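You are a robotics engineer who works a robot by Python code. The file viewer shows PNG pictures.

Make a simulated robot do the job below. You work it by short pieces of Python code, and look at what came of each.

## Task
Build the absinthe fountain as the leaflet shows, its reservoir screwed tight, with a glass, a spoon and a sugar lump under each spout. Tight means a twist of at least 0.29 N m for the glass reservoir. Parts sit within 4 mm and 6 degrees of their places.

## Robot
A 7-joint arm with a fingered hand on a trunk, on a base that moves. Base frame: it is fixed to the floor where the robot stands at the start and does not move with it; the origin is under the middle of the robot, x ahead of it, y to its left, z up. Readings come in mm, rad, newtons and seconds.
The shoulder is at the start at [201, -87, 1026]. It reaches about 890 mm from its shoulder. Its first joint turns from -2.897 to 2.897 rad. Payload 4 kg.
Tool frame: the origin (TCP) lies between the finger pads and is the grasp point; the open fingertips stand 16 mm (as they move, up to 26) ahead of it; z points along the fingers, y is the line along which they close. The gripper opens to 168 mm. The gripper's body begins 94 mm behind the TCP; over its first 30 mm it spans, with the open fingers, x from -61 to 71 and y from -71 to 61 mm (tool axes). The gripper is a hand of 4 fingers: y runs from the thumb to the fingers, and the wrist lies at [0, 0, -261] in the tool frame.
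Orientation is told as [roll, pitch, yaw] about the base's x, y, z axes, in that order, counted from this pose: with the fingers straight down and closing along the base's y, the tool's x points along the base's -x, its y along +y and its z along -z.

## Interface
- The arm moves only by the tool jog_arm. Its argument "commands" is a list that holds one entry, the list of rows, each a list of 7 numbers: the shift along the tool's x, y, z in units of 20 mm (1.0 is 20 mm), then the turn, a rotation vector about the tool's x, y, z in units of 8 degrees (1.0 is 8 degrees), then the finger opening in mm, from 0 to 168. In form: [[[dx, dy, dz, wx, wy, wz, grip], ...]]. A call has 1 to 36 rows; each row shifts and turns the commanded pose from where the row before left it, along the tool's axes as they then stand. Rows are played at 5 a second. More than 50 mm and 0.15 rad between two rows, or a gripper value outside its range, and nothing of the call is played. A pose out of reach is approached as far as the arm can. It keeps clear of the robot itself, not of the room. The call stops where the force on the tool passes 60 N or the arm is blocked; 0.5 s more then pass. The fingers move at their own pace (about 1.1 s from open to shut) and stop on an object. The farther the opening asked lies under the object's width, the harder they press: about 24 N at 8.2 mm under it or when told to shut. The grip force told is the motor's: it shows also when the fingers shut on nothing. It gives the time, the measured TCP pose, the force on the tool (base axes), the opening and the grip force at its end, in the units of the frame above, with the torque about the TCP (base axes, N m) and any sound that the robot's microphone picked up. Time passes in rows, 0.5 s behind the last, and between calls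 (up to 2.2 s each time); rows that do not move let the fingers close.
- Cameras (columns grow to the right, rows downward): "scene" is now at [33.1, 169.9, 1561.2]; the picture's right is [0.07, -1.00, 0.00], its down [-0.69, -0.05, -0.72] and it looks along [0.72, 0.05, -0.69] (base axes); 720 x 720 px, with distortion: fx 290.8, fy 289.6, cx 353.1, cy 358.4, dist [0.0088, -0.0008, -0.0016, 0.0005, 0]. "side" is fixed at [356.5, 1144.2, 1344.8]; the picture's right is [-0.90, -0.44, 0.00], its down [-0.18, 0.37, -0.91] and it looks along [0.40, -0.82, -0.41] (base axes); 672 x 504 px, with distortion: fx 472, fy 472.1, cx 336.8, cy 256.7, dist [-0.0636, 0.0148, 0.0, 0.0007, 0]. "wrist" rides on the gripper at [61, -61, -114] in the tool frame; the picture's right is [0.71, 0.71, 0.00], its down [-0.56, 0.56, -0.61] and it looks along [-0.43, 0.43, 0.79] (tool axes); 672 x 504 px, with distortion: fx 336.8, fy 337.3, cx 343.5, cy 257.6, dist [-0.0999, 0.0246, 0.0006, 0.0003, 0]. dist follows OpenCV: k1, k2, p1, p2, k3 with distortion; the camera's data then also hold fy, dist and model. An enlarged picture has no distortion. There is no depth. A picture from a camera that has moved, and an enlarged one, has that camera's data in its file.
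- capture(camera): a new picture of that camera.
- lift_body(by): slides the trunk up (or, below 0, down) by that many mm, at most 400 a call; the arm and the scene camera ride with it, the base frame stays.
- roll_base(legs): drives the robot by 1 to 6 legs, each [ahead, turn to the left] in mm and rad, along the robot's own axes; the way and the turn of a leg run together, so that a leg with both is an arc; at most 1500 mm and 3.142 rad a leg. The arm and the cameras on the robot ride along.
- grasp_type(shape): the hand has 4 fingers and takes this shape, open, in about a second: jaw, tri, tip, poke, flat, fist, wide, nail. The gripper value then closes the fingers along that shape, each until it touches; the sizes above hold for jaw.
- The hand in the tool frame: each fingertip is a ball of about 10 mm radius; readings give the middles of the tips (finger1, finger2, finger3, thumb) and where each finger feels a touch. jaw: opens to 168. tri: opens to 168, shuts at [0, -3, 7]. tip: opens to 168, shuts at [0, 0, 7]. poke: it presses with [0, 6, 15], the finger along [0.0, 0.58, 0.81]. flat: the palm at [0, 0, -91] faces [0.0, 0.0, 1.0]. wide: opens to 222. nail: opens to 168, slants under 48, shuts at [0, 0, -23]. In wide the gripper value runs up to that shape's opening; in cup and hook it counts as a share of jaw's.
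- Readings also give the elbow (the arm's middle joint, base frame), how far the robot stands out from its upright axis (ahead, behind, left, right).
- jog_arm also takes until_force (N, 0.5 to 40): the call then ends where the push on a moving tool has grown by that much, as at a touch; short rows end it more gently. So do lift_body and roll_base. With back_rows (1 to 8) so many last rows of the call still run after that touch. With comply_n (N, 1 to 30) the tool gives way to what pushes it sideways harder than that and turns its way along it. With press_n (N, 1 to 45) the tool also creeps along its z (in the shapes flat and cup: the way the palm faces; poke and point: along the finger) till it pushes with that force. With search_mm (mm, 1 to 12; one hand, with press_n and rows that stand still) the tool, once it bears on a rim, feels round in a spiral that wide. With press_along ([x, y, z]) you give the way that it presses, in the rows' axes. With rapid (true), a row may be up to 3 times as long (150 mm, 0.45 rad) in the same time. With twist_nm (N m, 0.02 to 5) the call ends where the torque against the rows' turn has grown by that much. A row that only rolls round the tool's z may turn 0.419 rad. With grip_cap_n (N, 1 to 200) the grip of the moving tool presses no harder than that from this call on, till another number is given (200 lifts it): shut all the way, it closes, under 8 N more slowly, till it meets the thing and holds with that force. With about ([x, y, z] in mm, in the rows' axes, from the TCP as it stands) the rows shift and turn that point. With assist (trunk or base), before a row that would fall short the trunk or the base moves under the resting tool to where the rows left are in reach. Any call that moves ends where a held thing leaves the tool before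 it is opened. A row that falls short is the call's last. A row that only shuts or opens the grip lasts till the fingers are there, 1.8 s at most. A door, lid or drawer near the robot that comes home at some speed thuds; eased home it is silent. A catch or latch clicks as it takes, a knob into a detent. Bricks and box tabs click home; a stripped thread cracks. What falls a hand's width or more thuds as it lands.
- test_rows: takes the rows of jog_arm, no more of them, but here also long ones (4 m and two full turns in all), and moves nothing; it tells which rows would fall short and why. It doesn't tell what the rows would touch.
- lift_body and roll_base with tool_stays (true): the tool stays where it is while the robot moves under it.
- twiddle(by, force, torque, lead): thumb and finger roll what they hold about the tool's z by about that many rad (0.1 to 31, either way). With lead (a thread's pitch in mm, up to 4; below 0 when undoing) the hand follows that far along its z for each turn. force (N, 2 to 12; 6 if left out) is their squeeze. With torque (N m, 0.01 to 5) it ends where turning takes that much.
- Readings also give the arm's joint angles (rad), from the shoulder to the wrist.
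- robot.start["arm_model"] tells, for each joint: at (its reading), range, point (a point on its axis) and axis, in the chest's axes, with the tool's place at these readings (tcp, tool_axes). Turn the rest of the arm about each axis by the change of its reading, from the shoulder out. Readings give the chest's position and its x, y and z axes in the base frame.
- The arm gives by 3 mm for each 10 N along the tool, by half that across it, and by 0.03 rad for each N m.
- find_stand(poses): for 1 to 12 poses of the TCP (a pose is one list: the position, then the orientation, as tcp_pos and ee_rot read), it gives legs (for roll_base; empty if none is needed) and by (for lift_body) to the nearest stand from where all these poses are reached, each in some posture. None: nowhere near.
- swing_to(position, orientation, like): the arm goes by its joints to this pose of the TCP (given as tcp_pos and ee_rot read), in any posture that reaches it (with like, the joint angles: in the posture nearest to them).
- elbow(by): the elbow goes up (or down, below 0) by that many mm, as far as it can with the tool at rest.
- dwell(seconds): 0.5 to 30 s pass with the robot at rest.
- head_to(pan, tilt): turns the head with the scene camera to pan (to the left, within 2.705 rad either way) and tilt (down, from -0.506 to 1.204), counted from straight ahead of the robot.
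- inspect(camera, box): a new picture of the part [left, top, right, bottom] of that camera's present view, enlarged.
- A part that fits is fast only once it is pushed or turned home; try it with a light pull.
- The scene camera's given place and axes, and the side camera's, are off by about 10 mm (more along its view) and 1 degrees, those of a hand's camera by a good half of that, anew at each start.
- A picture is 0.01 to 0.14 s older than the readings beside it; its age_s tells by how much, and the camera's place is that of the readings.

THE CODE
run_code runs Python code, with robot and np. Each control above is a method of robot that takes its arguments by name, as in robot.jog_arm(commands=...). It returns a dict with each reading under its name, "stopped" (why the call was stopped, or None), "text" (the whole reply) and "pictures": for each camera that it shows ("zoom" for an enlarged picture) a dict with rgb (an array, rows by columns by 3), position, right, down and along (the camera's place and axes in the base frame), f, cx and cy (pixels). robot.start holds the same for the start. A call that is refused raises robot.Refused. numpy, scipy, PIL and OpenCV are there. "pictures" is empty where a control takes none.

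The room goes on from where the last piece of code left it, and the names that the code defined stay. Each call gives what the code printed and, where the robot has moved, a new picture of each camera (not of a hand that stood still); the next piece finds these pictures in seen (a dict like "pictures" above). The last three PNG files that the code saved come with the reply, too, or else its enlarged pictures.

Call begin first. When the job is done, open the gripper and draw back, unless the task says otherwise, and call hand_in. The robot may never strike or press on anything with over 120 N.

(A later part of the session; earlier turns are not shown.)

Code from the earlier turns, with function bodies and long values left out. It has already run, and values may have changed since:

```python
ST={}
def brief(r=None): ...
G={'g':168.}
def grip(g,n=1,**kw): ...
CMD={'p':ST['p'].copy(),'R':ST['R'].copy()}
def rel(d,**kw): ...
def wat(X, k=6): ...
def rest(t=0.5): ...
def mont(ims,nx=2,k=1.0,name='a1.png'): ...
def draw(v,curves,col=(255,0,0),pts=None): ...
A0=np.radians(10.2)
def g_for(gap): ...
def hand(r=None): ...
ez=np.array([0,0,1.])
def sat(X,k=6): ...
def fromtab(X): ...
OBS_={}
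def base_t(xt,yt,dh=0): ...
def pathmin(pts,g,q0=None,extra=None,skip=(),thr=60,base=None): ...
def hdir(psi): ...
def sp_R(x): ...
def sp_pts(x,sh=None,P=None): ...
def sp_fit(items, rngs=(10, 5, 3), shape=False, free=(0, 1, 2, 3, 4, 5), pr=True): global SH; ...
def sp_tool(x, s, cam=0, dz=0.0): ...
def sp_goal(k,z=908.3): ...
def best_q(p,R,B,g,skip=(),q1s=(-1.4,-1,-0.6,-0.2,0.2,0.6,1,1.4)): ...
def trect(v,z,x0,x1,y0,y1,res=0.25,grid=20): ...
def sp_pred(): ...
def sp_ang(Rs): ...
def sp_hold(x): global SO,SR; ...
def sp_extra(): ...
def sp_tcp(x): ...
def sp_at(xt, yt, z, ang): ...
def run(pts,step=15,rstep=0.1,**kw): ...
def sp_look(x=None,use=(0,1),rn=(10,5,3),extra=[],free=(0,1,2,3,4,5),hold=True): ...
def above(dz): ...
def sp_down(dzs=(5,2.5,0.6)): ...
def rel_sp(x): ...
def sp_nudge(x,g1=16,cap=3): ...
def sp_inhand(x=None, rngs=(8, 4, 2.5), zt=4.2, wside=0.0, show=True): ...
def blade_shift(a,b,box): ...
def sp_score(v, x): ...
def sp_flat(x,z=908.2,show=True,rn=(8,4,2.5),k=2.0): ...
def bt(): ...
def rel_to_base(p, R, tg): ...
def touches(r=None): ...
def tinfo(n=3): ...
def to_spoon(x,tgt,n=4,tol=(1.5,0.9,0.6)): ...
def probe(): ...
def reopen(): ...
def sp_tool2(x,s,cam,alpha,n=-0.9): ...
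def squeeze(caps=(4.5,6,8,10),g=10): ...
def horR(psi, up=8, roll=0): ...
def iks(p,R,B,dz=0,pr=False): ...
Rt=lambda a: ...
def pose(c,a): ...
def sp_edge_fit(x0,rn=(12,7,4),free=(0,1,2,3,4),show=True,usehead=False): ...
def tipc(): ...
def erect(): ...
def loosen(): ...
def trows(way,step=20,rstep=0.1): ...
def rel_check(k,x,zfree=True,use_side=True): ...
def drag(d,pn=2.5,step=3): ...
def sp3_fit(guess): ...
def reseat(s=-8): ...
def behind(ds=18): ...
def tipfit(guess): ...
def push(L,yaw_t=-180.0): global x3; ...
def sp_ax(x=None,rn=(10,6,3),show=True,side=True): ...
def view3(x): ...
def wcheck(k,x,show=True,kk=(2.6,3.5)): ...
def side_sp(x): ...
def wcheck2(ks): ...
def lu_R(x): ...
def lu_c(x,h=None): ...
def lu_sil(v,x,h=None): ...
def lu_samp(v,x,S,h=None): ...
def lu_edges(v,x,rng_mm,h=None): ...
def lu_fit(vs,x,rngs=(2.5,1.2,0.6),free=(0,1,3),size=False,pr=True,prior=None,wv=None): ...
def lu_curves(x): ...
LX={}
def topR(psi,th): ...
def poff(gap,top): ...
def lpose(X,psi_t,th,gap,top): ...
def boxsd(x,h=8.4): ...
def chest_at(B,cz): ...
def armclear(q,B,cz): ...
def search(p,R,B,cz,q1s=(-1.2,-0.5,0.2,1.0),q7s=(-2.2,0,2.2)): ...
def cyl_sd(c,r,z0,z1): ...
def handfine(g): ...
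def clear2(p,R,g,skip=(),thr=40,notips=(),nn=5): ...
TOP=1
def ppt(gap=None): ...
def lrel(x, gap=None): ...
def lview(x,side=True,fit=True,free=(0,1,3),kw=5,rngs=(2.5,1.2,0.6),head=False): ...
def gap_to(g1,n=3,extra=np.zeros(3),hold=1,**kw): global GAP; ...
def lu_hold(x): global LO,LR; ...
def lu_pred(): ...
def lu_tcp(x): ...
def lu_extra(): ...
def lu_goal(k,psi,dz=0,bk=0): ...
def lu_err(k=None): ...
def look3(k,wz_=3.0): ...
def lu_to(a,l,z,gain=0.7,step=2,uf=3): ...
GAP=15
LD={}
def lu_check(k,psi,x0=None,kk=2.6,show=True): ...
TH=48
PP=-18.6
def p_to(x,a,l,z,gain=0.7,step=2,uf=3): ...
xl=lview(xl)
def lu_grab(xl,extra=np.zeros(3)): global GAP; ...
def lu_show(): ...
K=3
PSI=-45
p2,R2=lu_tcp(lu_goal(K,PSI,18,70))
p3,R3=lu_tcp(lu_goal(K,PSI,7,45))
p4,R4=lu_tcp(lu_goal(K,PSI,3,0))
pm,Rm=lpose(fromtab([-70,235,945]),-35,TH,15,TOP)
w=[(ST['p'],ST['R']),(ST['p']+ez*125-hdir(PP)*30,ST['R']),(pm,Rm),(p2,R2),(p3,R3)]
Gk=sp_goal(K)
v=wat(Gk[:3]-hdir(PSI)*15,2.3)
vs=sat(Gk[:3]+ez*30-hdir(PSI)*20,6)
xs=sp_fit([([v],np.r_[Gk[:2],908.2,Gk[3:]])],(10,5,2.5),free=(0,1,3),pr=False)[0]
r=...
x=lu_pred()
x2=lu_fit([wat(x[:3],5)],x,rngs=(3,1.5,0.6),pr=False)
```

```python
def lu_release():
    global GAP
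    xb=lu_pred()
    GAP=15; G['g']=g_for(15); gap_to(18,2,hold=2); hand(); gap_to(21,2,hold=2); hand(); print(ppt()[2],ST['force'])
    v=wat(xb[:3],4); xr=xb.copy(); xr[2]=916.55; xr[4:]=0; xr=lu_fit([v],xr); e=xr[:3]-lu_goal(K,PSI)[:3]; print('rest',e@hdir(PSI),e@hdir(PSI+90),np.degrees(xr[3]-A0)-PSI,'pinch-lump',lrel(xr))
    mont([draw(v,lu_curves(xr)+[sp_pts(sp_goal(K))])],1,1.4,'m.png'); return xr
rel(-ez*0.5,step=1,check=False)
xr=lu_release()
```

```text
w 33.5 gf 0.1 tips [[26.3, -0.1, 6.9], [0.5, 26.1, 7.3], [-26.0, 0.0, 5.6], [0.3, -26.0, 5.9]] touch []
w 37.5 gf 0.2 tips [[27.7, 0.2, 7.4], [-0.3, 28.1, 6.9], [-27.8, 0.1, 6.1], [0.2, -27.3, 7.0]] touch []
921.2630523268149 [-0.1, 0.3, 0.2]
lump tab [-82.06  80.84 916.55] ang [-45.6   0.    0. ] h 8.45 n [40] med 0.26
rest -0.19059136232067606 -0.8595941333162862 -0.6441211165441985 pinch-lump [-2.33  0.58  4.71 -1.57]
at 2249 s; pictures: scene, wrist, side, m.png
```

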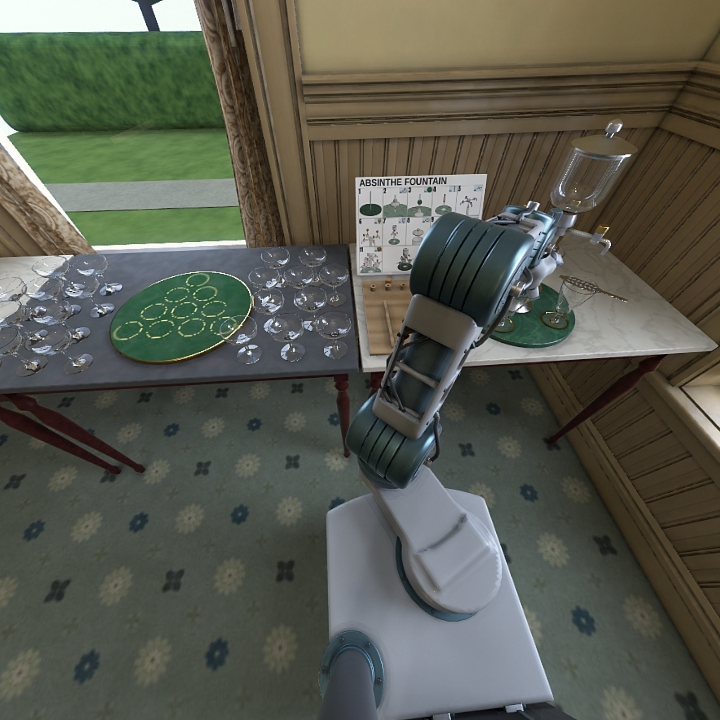

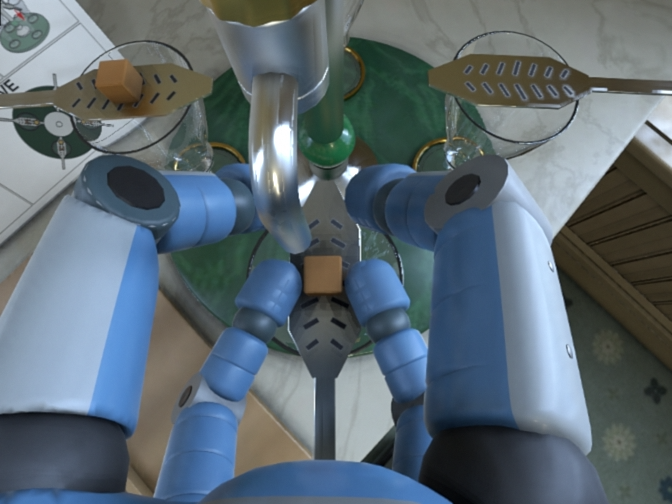

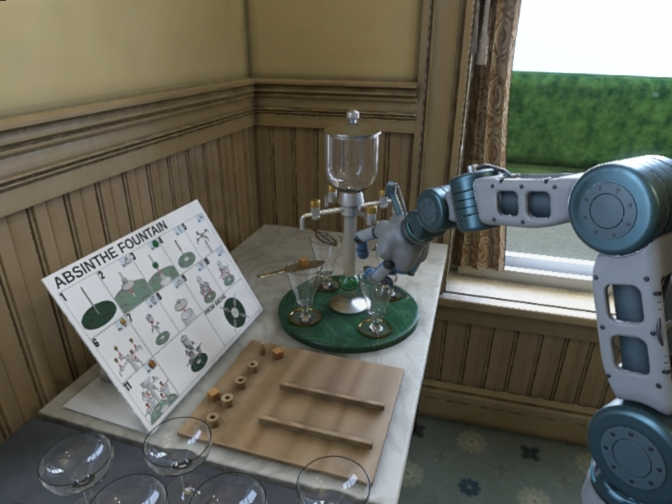

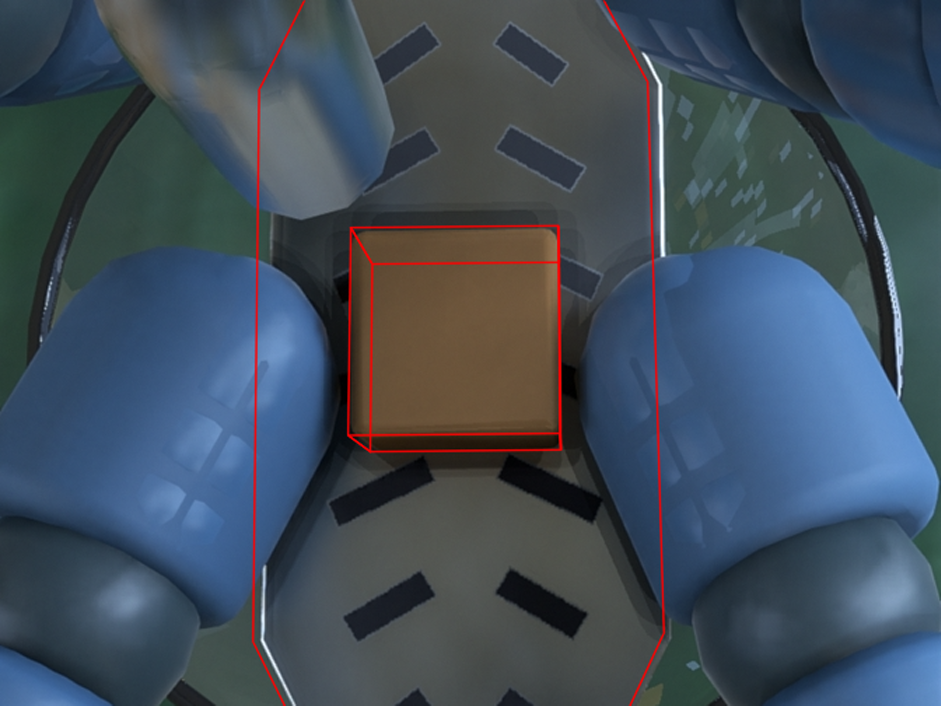

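```python
rel(ez*2.5,step=1.3,check=False)
rel(-hdir(PSI)*16+ez*4,step=2.5,check=False,until_force=3); print(touches(),ST['force'])
rel(-hdir(PSI)*28+ez*14,step=5,check=False); gap_to(50,3,extra=ez*3); rest(0.6)
LD[3]=lu_check(3,PSI,xr,kk=2.2); OBS_['L3']=boxsd(LD[3].copy())
pBR=lpose(sp_goal(1,920.7)[:3],45,61,15,1); pFR=lpose(sp_goal(0,920.7)[:3],45,42,15,1)
p2k=lpose(np.r_[LX[2][:2],782.7],-25.9,42,15,1); p0k=lpose(np.r_[LX[0][:2],782.7],-33.1,61,15,1)
for xt,yt in ((-600,130),(-680,130),(-600,0),(-700,0),(-700,-100)):
    B=base_t(xt,yt)
    print(xt,yt)
    for nm,P_ in (('BR',pBR),('FR',pFR),('l0',p0k),('l2',p2k)): print('    ',nm,search(*P_,B,1000,q1s=(-1.0,0,1.0),q7s=(2.2,0.5,-2.5)))
```

```text
[None, None, None, None] [0.3, 0.9, 0.1]
3 spoon [-0.2  1.7] yaw -0.8 rim [-1.1  1.2] lump [0.  1.6] yaw -0.7
-600 130
     BR (83, 0.23, (149, 'S0:j5'), [1.0, -0.29, 0.8, 1.32, -1.24, 0.39, 1.76])
     FR (104, 0.44, (200, ''), [1.01, -0.16, 0.19, 2.01, -1.02, 0.67, 1.5])
     l0 (75, 0.15, (79, 'coupes:j5'), [0.95, -1.91, 1.48, 0.51, 1.31, 0.44, 2.82])
     l2 (79, 0.29, (50, 'coupes:j5'), [0.2, -1.08, 1.35, 0.49, 1.08, 0.74, 2.71])
-680 130
     BR None
     FR (107, 0.47, (200, ''), [1.0, -0.32, 0.42, 1.67, -1.0, 0.66, 1.68])
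     l0 (83, 0.23, (77, 'coupes:j5'), [0.64, -1.48, 1.52, 0.42, 1.24, 0.42, 2.75])
     l2 (85, 0.36, (49, 'coupes:j5'), [-0.57, 0.01, 1.39, 0.4, 0.84, 0.71, 2.6])
-600 0
     BR (109, 0.49, (158, 'taps:j5'), [1.0, -0.58, 0.55, 1.75, -0.98, 0.16, 1.68])
     FR (93, 0.33, (166, 'table:link1'), [0.01, 1.1, 0.04, 2.23, -1.11, 0.78, 1.32])
     l0 (60, 0.0, (81, 'coupes:j5'), [-1.55, 1.02, 1.15, 1.15, 0.9, 0.1, 3.0])
     l2 None
-700 0
     BR (109, 0.49, (156, 'S0:j5'), [1.0, -0.66, 0.92, 1.04, -0.98, 0.31, 1.98])
     FR (110, 0.72, (200, ''), [1.0, -0.69, 0.28, 1.85, -0.74, 0.49, 1.79])
     l0 (80, 0.2, (78, 'coupes:j5'), [-0.12, -0.75, 1.52, 0.42, 1.27, 0.43, 2.76])
     l2 None
-700 -100
     BR (110, 0.7, (160, 'taps:j5'), [1.0, -0.89, 0.82, 1.22, -0.77, 0.19, 1.99])
     FR (110, 0.68, (200, ''), [1.0, -1.01, 0.24, 1.88, -0.53, 0.39, 1.94])
     l0 None
     l2 None
at 2255 s; pictures: scene, wrist, side, m.png
```

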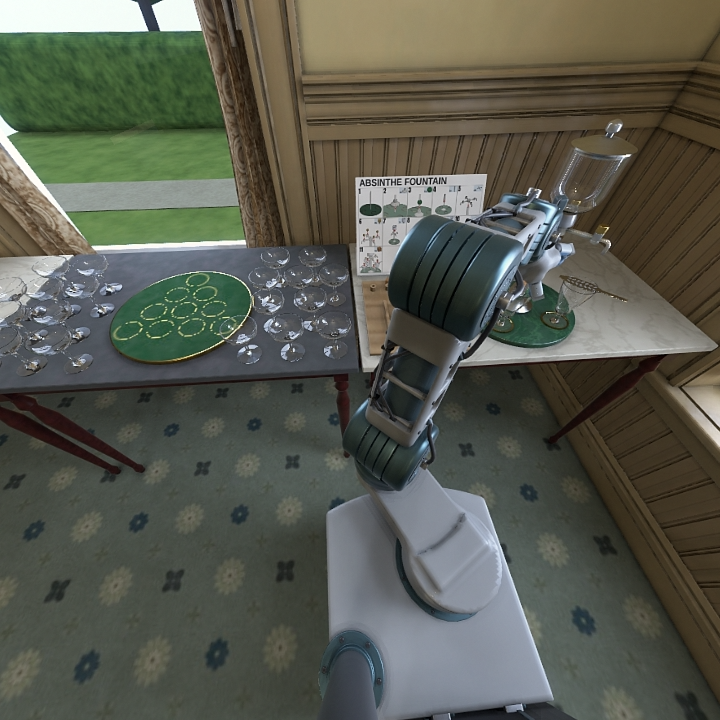

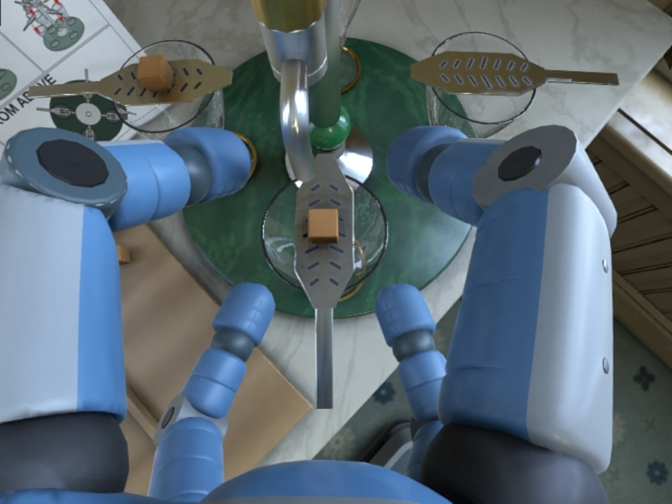

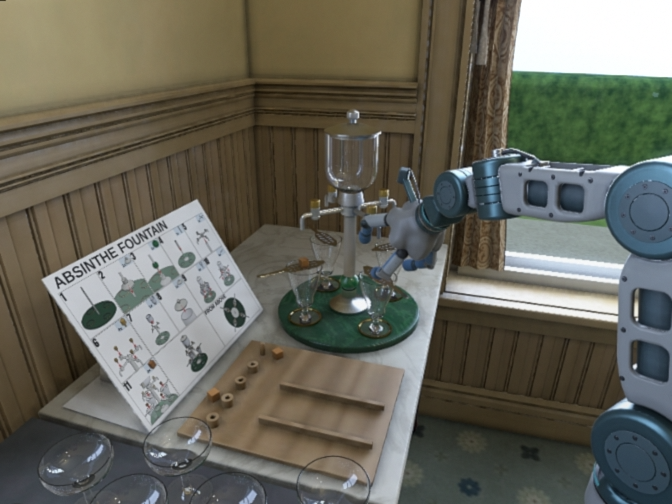

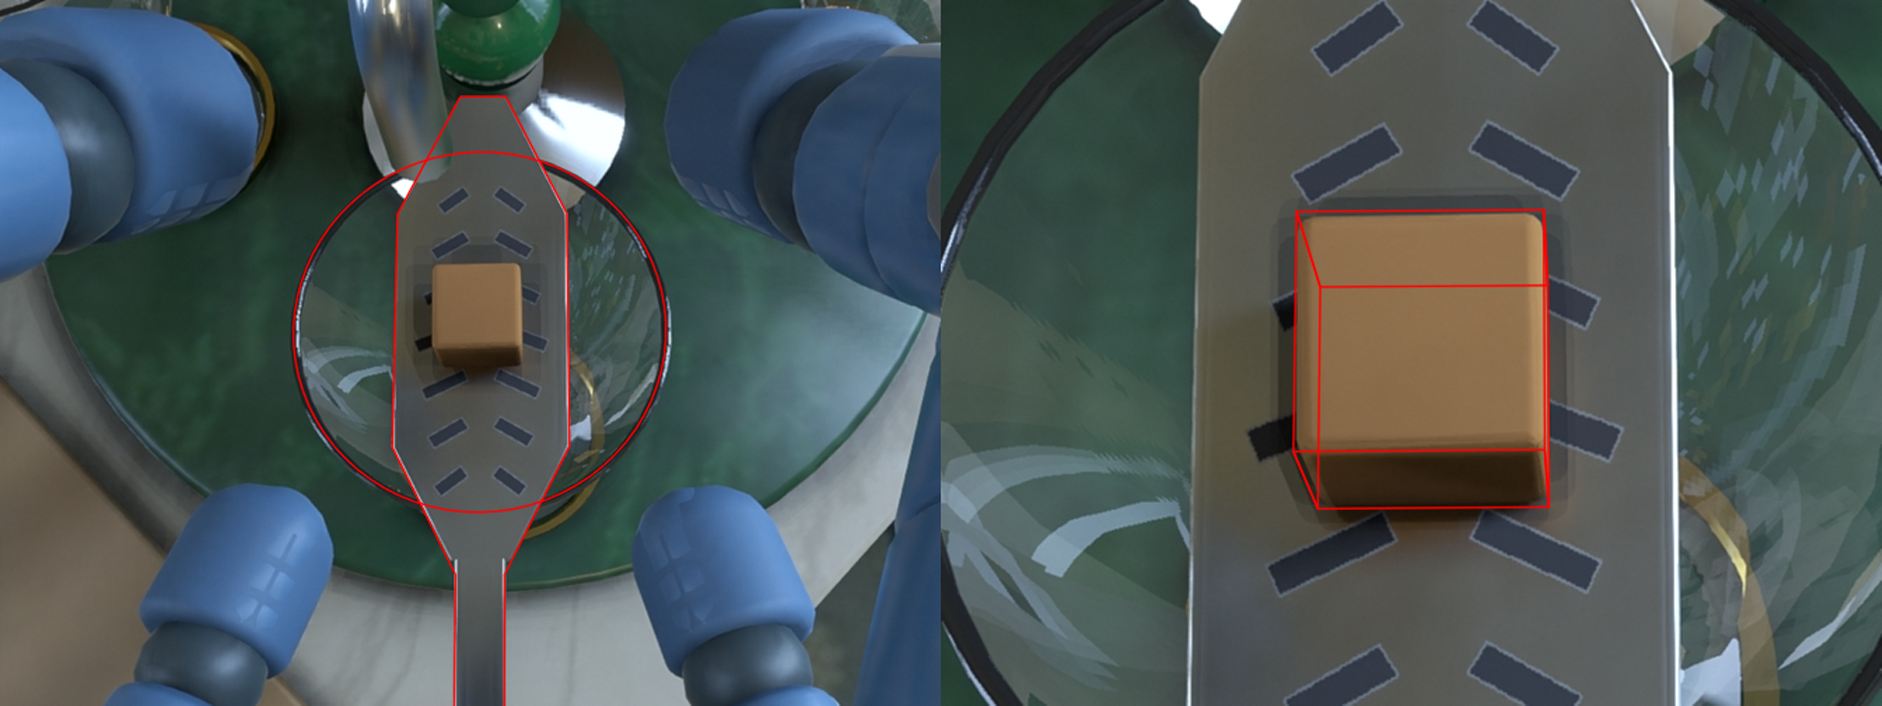

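```python
TH=61; I=0; PP=-33.1
rel(-hdir(PSI)*30+ez*25,step=12,check=False)
gap_to(23,3,grip_cap_n=4)
pk,Rk_=lpose(np.r_[LX[I][:2],782.7]-hdir(PP)*2.5,PP,TH,GAP,TOP)
pm,Rm=lpose(fromtab([-90,250,965]),-38,55,GAP,TOP)
w=[(ST['p'],ST['R']),(pm,Rm),(pk+ez*120-hdir(PP)*45,Rk_),(pk+ez*24,Rk_)]
print(pathmin(w,G['g'],thr=45))
run(w[1:],step=14,rstep=0.07); rest(0.5); brief()
xl=lview(LX[I])
```

```text
([(12.6, 'lump0', 't2'), (15.3, 'peg', 't2'), (21.0, 'hold0', 'f2'), (25.7, 'tray', 't1'), (28.2, 'railR', 'k2'), (34.8, 'spider', 't3'), (35.1, 'taps', 't3'), (35.4, 'table', 't1'), (43.9, 'hold1', 'k2')], np.float64(0.0), array([-0.62,  0.96,  0.7 ,  1.66,  0.24, -0.26,  2.55]))
t 2264.6 tcp [807.7 484.  827.1] rot [-0.903, 0.664, 1.622] F [ 1.2 -0.1  0.3] M [0.0, 0.0, 0.02] w 40.7 gf 0.1 q [-0.63, 0.97, 0.71, 1.65, 0.23, -0.26, 2.54] 
lump tab [ 86.81 228.83 778.3 ] ang [-32.9   0.    0. ] h 8.45 n [54] med 0.15
pinch-lump [-1.22 -3.19 27.14 -0.27]
at 2265 s; pictures: scene, wrist, side, m.png
```

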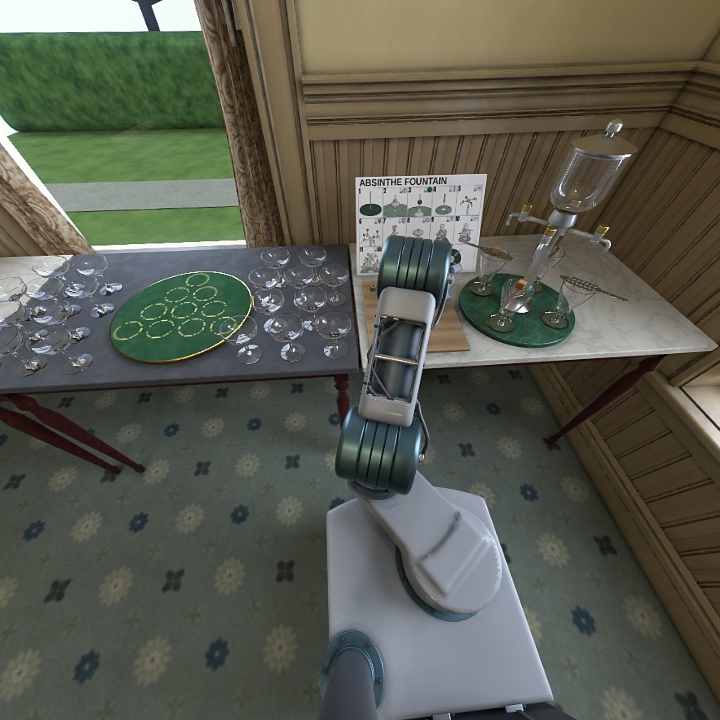

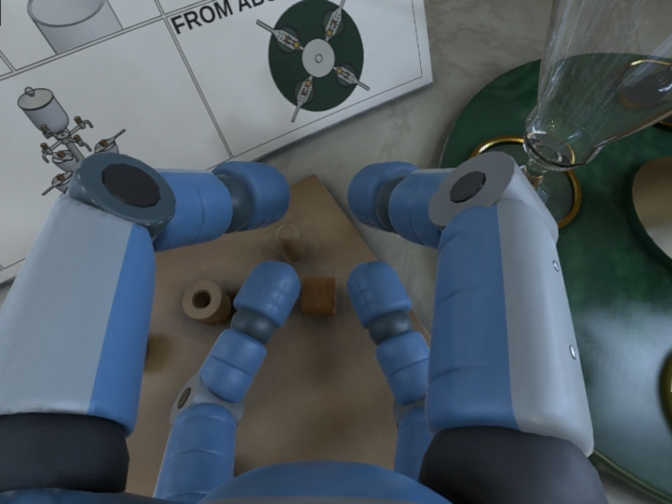

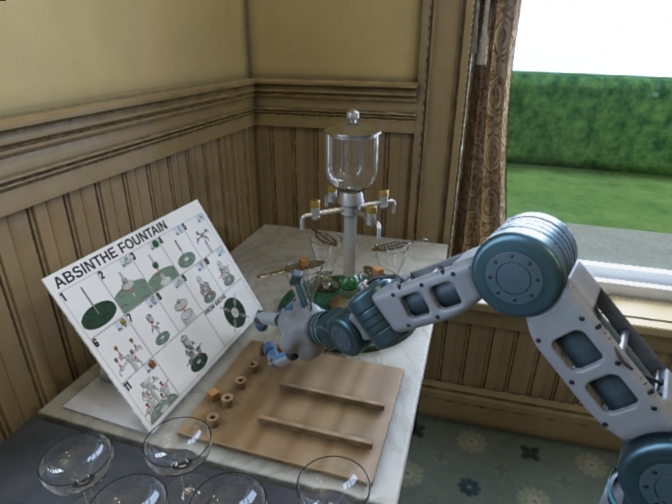

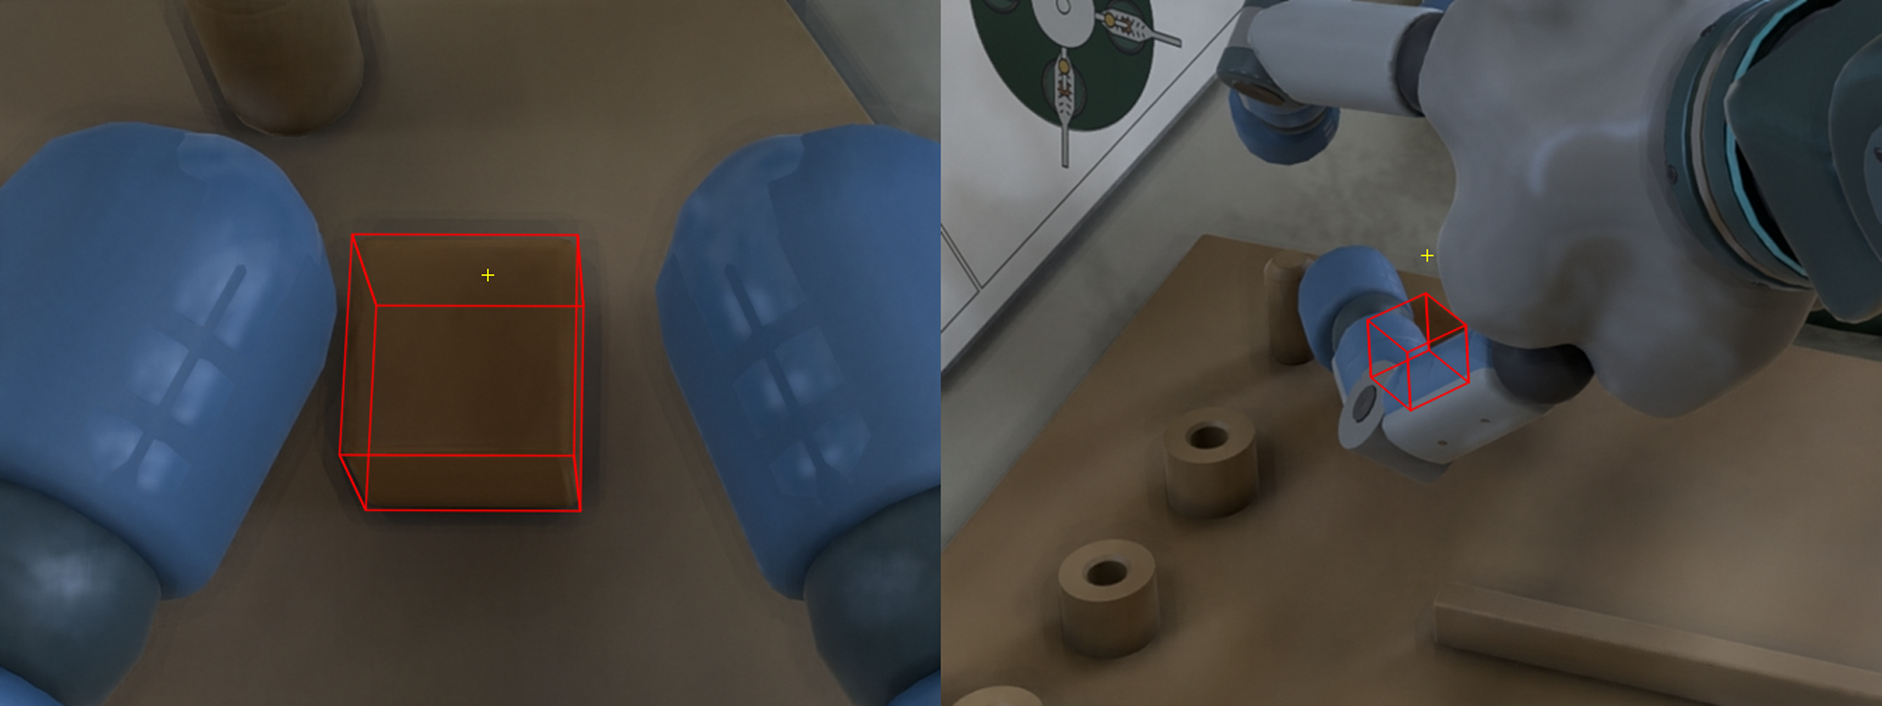

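```python
p_to(xl,-2,0,21,gain=0.9,step=3)
xl=lu_fit([wat(xl[:3],5)],xl)
p_to(xl,-2,0,7)
xl=lu_fit([wat(xl[:3],5)],xl)
p_to(xl,-2,0,4.3,step=1)
xl=lview(xl); print(clear2(ST['p'],ST['R'],g_for(GAP),skip=('lump0',),thr=15))
```

```text
[-2.91  0.55 21.74 -0.27] [-0.5, 0.5, -0.6] [False, False, False, False]
lump tab [ 86.26 229.59 778.3 ] ang [-33.1   0.    0. ] h 8.45 n [54] med 0.20
[ 0.3  -1.18  8.14 -0.11] [0.3, 1.2, 0.4] [False, False, False, False]
lump tab [ 87.49 228.16 778.3 ] ang [-33.5   0.    0. ] h 8.45 n [54] med 0.50
[-1.65  0.69  5.14  0.36] [0.0, -0.9, 0.0] [False, False, False, False]
lump tab [ 87.27 228.89 778.3 ] ang [-34.   0.   0.] h 8.45 n [54] med 0.35
pinch-lump [-1.06  0.2   5.14  0.77]
[(2.4, 'tray', 't1'), (9.6, 'peg', 't3'), (10.7, 'railR', 'k2'), (12.1, 'table', 't1'), (13.1, 'hold0', 'f2')]
at 2270 s; pictures: scene, wrist, side, m.png
```

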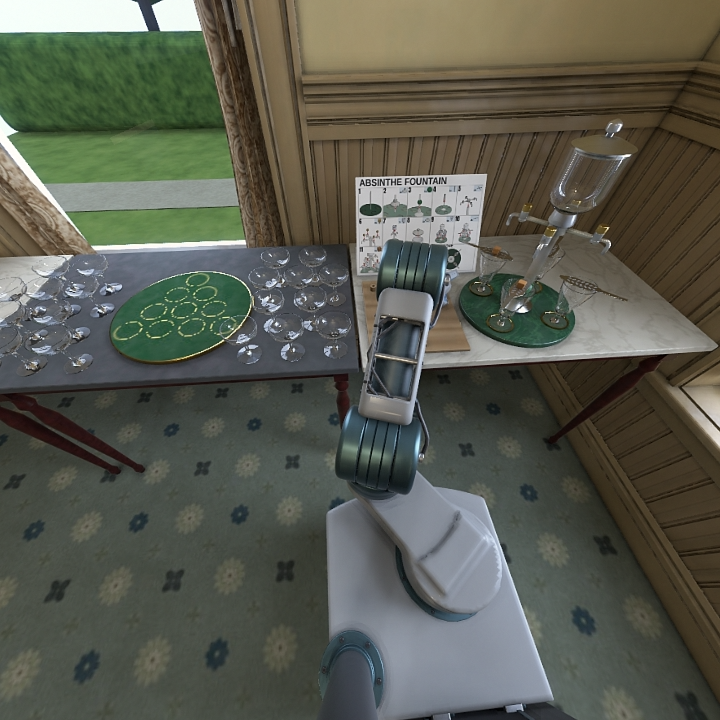

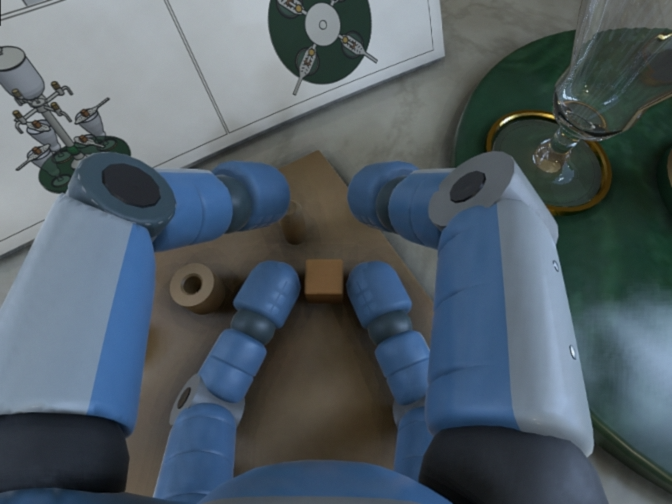

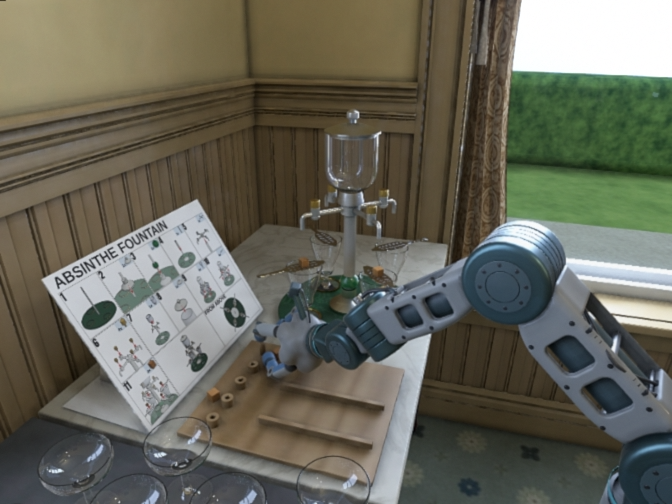

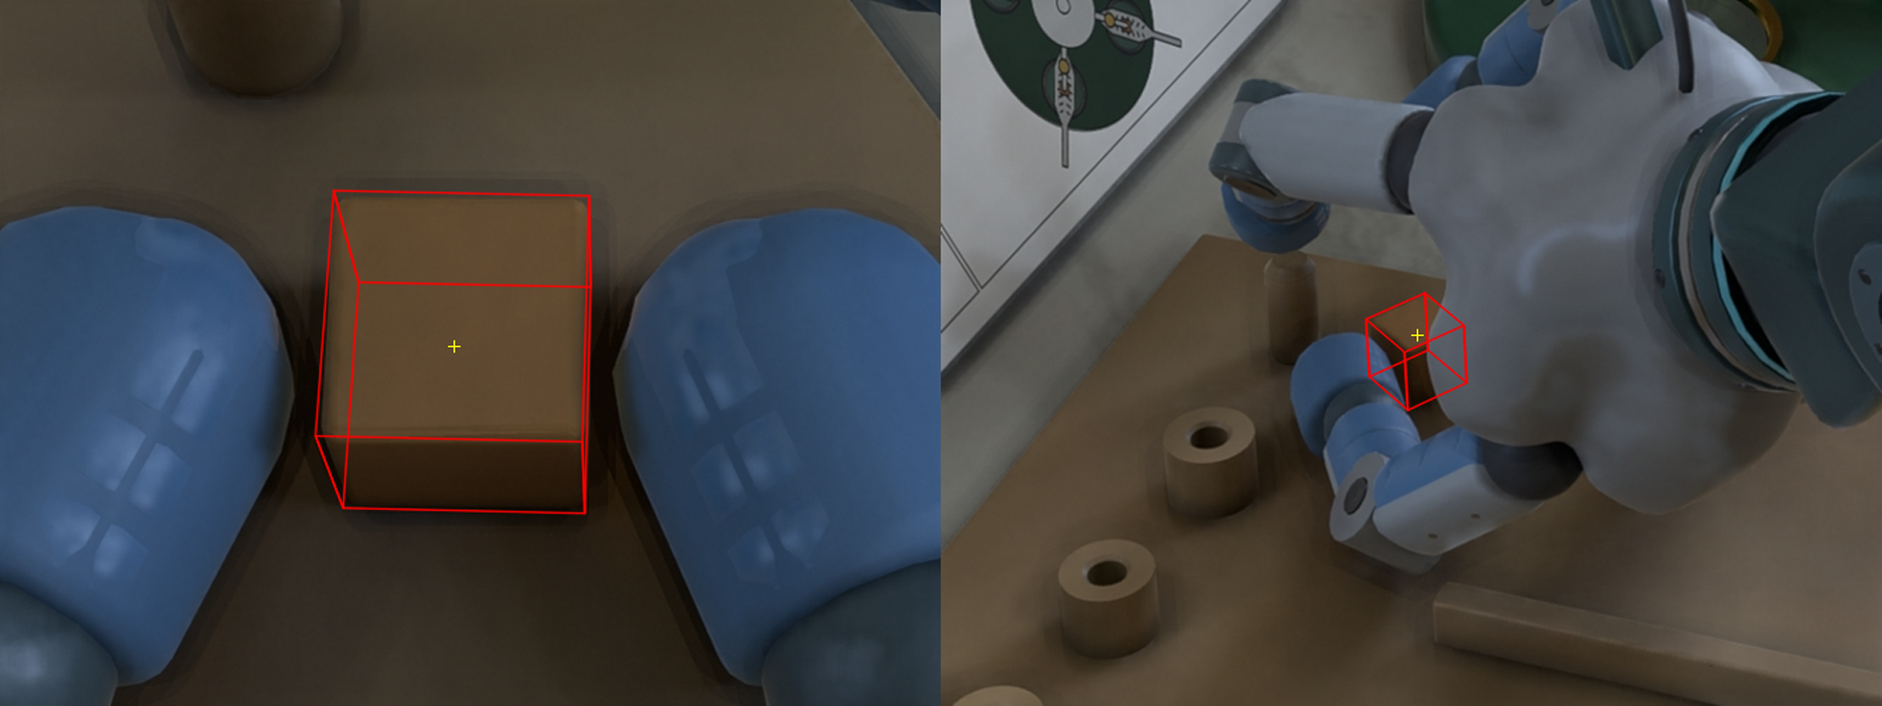

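```python
y=lu_grab(xl,extra=-ez*0.5-hdir(PP)*0.3)
rel(ez*30-hdir(PP)*8,step=4,check=False); rest(0.6); hand()
x2=lu_show()
```

```text
w 27.9 gf 0.0 tips [[23.3, -0.8, 7.1], [-0.4, 23.9, 7.1], [-23.6, -0.3, 7.5], [-0.2, -23.8, 7.6]] touch ['touch: [-, [-5.8, 17.8, 6.9], [-17.5, 6.6, 7.1], -]']
lump tab [ 85.66 229.35 778.3 ] ang [-34.8   0.    0. ] h 8.45 n [33] med 0.24
at touch [-0.29  0.59  2.33  1.65]
w 26.7 gf 4.1 tips [[17.3, 0.4, 4.9], [0.4, 23.7, 6.2], [-22.8, 0.3, 6.0], [0.1, -17.7, 4.2]] touch ['touch: [-, [-5.5, 16.9, 6.0], [-16.5, 5.0, 6.4], -]']
lump tab [ 85.24 229.11 779.3 ] ang [-35.6   0.    0. ] h 8.45 n [26] med 0.44
w 26.7 gf 4.5 tips [[17.3, 0.4, 4.9], [0.4, 23.7, 6.2], [-22.8, 0.3, 6.0], [0.1, -17.7, 4.2]] touch ['touch: [-, [-4.9, 17.8, 6.9], [-16.8, 5.8, 5.0], -]']
moved [0.19 0.46 0.  ] [0.16 0.   0.  ]
at 2277 s; pictures: scene, wrist, side, m.png
```

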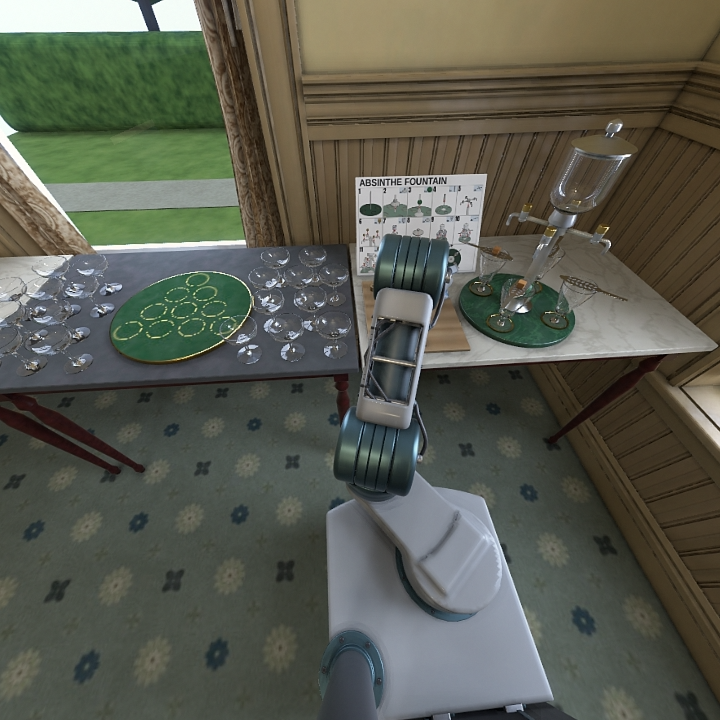

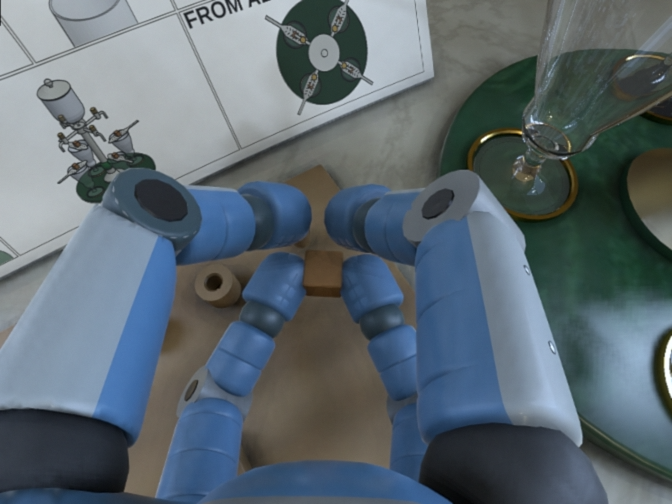

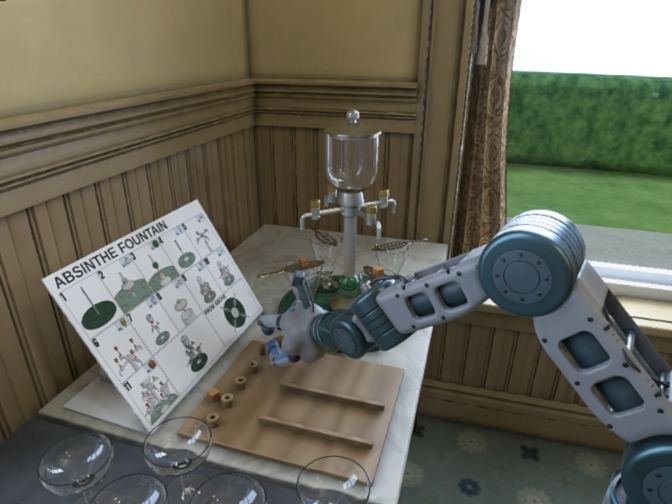

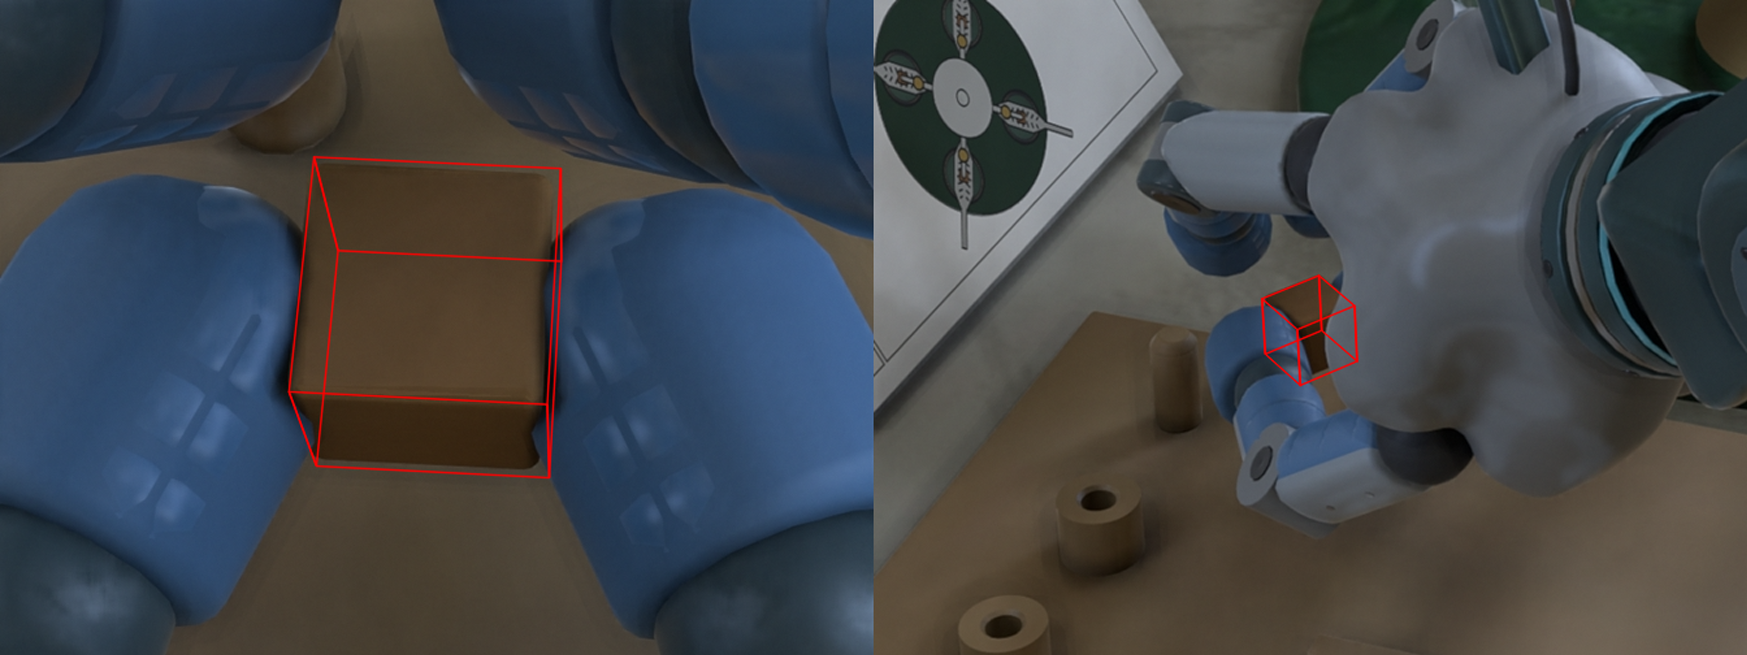

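```python
lu_hold(x2); rel(-hdir(PP)*6,step=3,check=False)
x=lu_pred(); rel(ez*(781.5-x[2]),step=4,check=False,until_force=3); rest(0.5); x=lu_pred(); print(x[2])
rel(ez*(779.6-x[2])*0.8,step=1,check=False,until_force=3); rest(0.5); x=lu_pred(); print(x[2],ST['force'])
grip(G['g'],3,grip_cap_n=1.5)
GAP=15; G['g']=g_for(15); gap_to(18,2,hold=2); gap_to(21,2,extra=ez*2.0,hold=2); hand()
x[2]=778.3; x[4:]=0; xl=lu_fit([wat(x[:3],5)],x); print(lrel(xl))
for i in range(2):
    e=lrel(xl)
    if abs(e[2]-4.8)>0.7 or abs(e[0]+1)>1.2: p_to(xl,-1,0,4.8,step=1,gain=0.6)
print('cmd pinch z',(CMD['p']+CMD['R']@poff(GAP,TOP))[2])
xl=lu_fit([wat(xl[:3],5)],xl)
gap_to(18,2,grip_cap_n=4,hold=1); rest(0.5); print(lrel(xl))
gap_to(14.5,2,hold=2,extra=ez*0.5); rest(0.5); print(lrel(xl)); hand()
```

```text
783.901625425938
  err [ 0.47  6.77 -0.65] [-0.008, -0.005, 0.004]
780.6038294331494 [2.5, -2.5, 3.2]
w 36.7 gf 0.0 tips [[28.1, -0.7, 7.3], [0.5, 27.6, 7.6], [-30.4, 0.0, 6.8], [-0.6, -27.4, 7.2]] touch ['touch: [-, -, [-71.5, 2.7, -49.9], -]']
lump tab [ 73.86 238.25 778.3 ] ang [-33.6   0.    0. ] h 8.45 n [54] med 0.26
[0.24 1.24 4.61 0.31]
[1.38 0.86 4.21 0.31] [0.6, -0.2, -0.1] [False, False, False, False]
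[-1.57 -0.4   4.61  0.31] [0.6, 0.3, 0.6] [False, False, True, False]
cmd pinch z 783.2400447324657
lump tab [ 73.99 238.33 778.3 ] ang [-33.4   0.    0. ] h 8.45 n [53] med 0.43
[-0.72 -0.46  4.12  0.08]
[-2.44 -0.03  5.05  0.08]
w 27.4 gf 0.1 tips [[24.2, 0.5, 7.1], [-0.6, 24.0, 7.2], [-24.2, -0.8, 6.9], [0.3, -23.3, 6.7]] touch ['touch: [-, [-5.9, 18.0, 7.8], [-17.8, 6.8, 7.0], -]']
at 2291 s; pictures: scene, wrist, side, 3075_zoom.png, 3080_zoom.png
```

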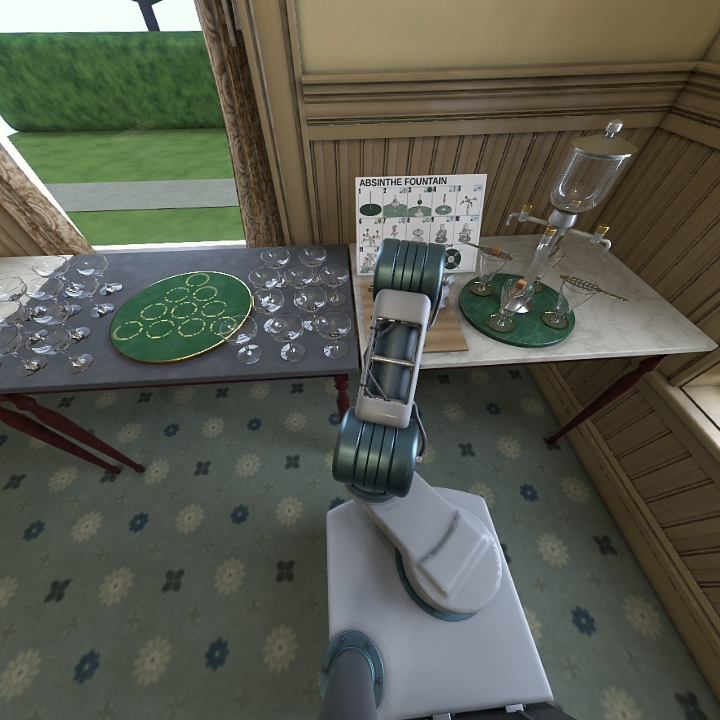

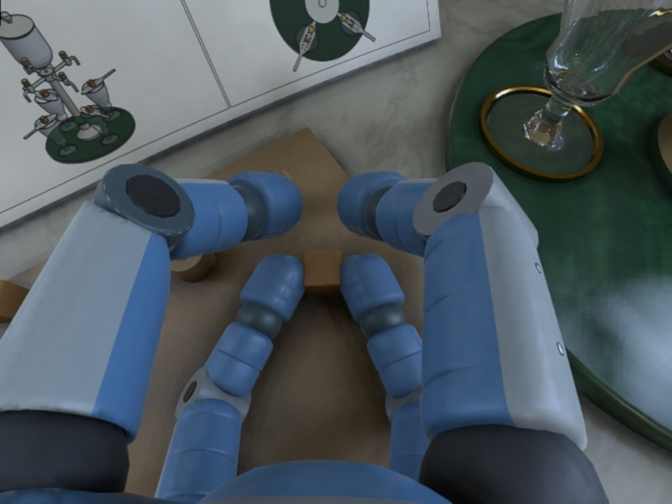

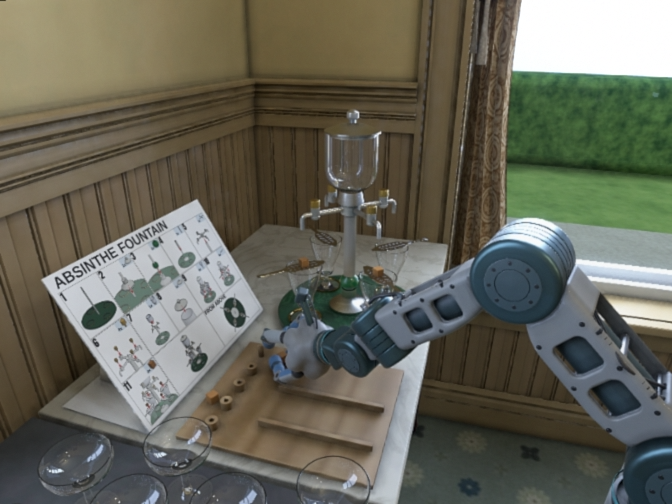

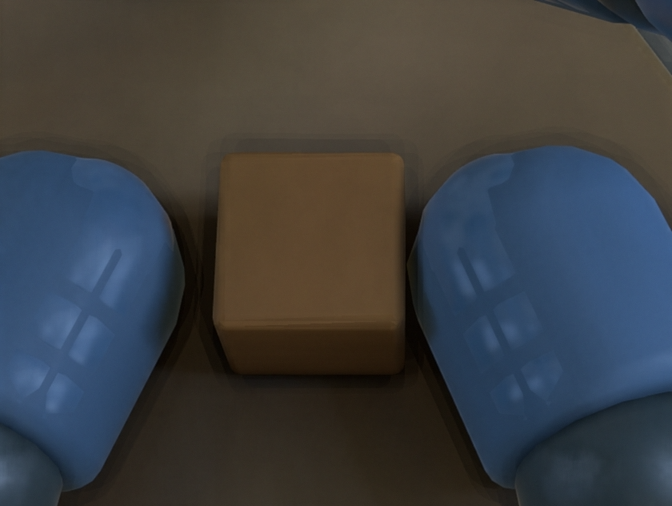

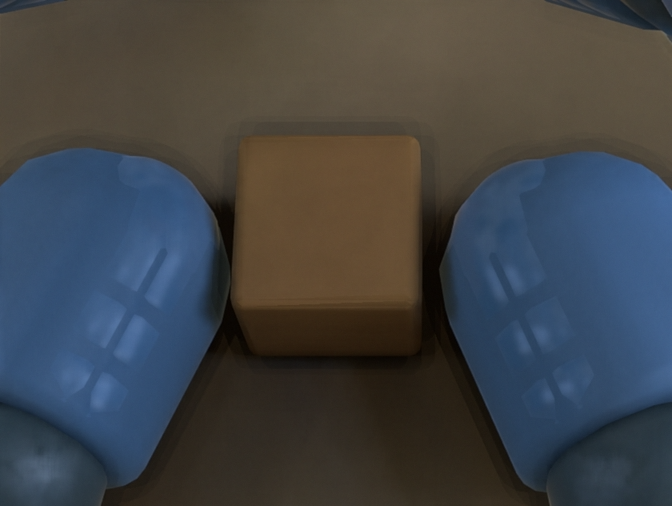

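```python
GAP=15
xl=lu_fit([wat(xl[:3],5)],xl); print('at touch',lrel(xl))
grip(g_for(14)-4,5,grip_cap_n=4); hand()
y=xl.copy(); y[2]+=1.0; y=lu_fit([wat(y[:3],5)],y,rngs=(2,1,0.5)); lu_hold(y); print(lrel(y))
rel(ez*35,step=4,check=False); rest(0.6); hand()
x2=lu_show()
vs=sat(LX[2][:3],6); lu_fit([vs],LX[2],rngs=(5,2.5,1))
```

```text
lump tab [ 73.57 238.13 778.3 ] ang [-31.1   0.    0. ] h 8.45 n [32] med 0.13
at touch [-2.32  0.37  4.83 -2.2 ]
w 26.8 gf 4.4 tips [[17.2, -0.3, 3.9], [-0.5, 22.6, 6.1], [-23.5, 0.0, 5.9], [0.3, -18.7, 4.9]] touch ['touch: [-, [-5.4, 16.9, 5.6], [-17.6, 5.2, 7.4], -]']
lump tab [ 73.81 238.15 779.3 ] ang [-30.7   0.    0. ] h 8.45 n [27] med 0.25
[-2.38  0.17  3.63 -2.61]
w 26.8 gf 4.0 tips [[17.2, -0.3, 3.9], [-0.5, 22.6, 6.1], [-23.5, 0.0, 5.9], [0.3, -18.7, 4.9]] touch ['touch: [-, [-5.6, 17.2, 5.4], [-17.7, 4.8, 6.9], -]']
moved [ 0.15 -0.42  0.  ] [-0.31  0.    0.  ]
lump tab [147.76 382.11 778.3 ] ang [-26.7   0.    0. ] h 8.45 n [54] med 0.62
at 2295 s; pictures: scene, wrist, side, m.png
```

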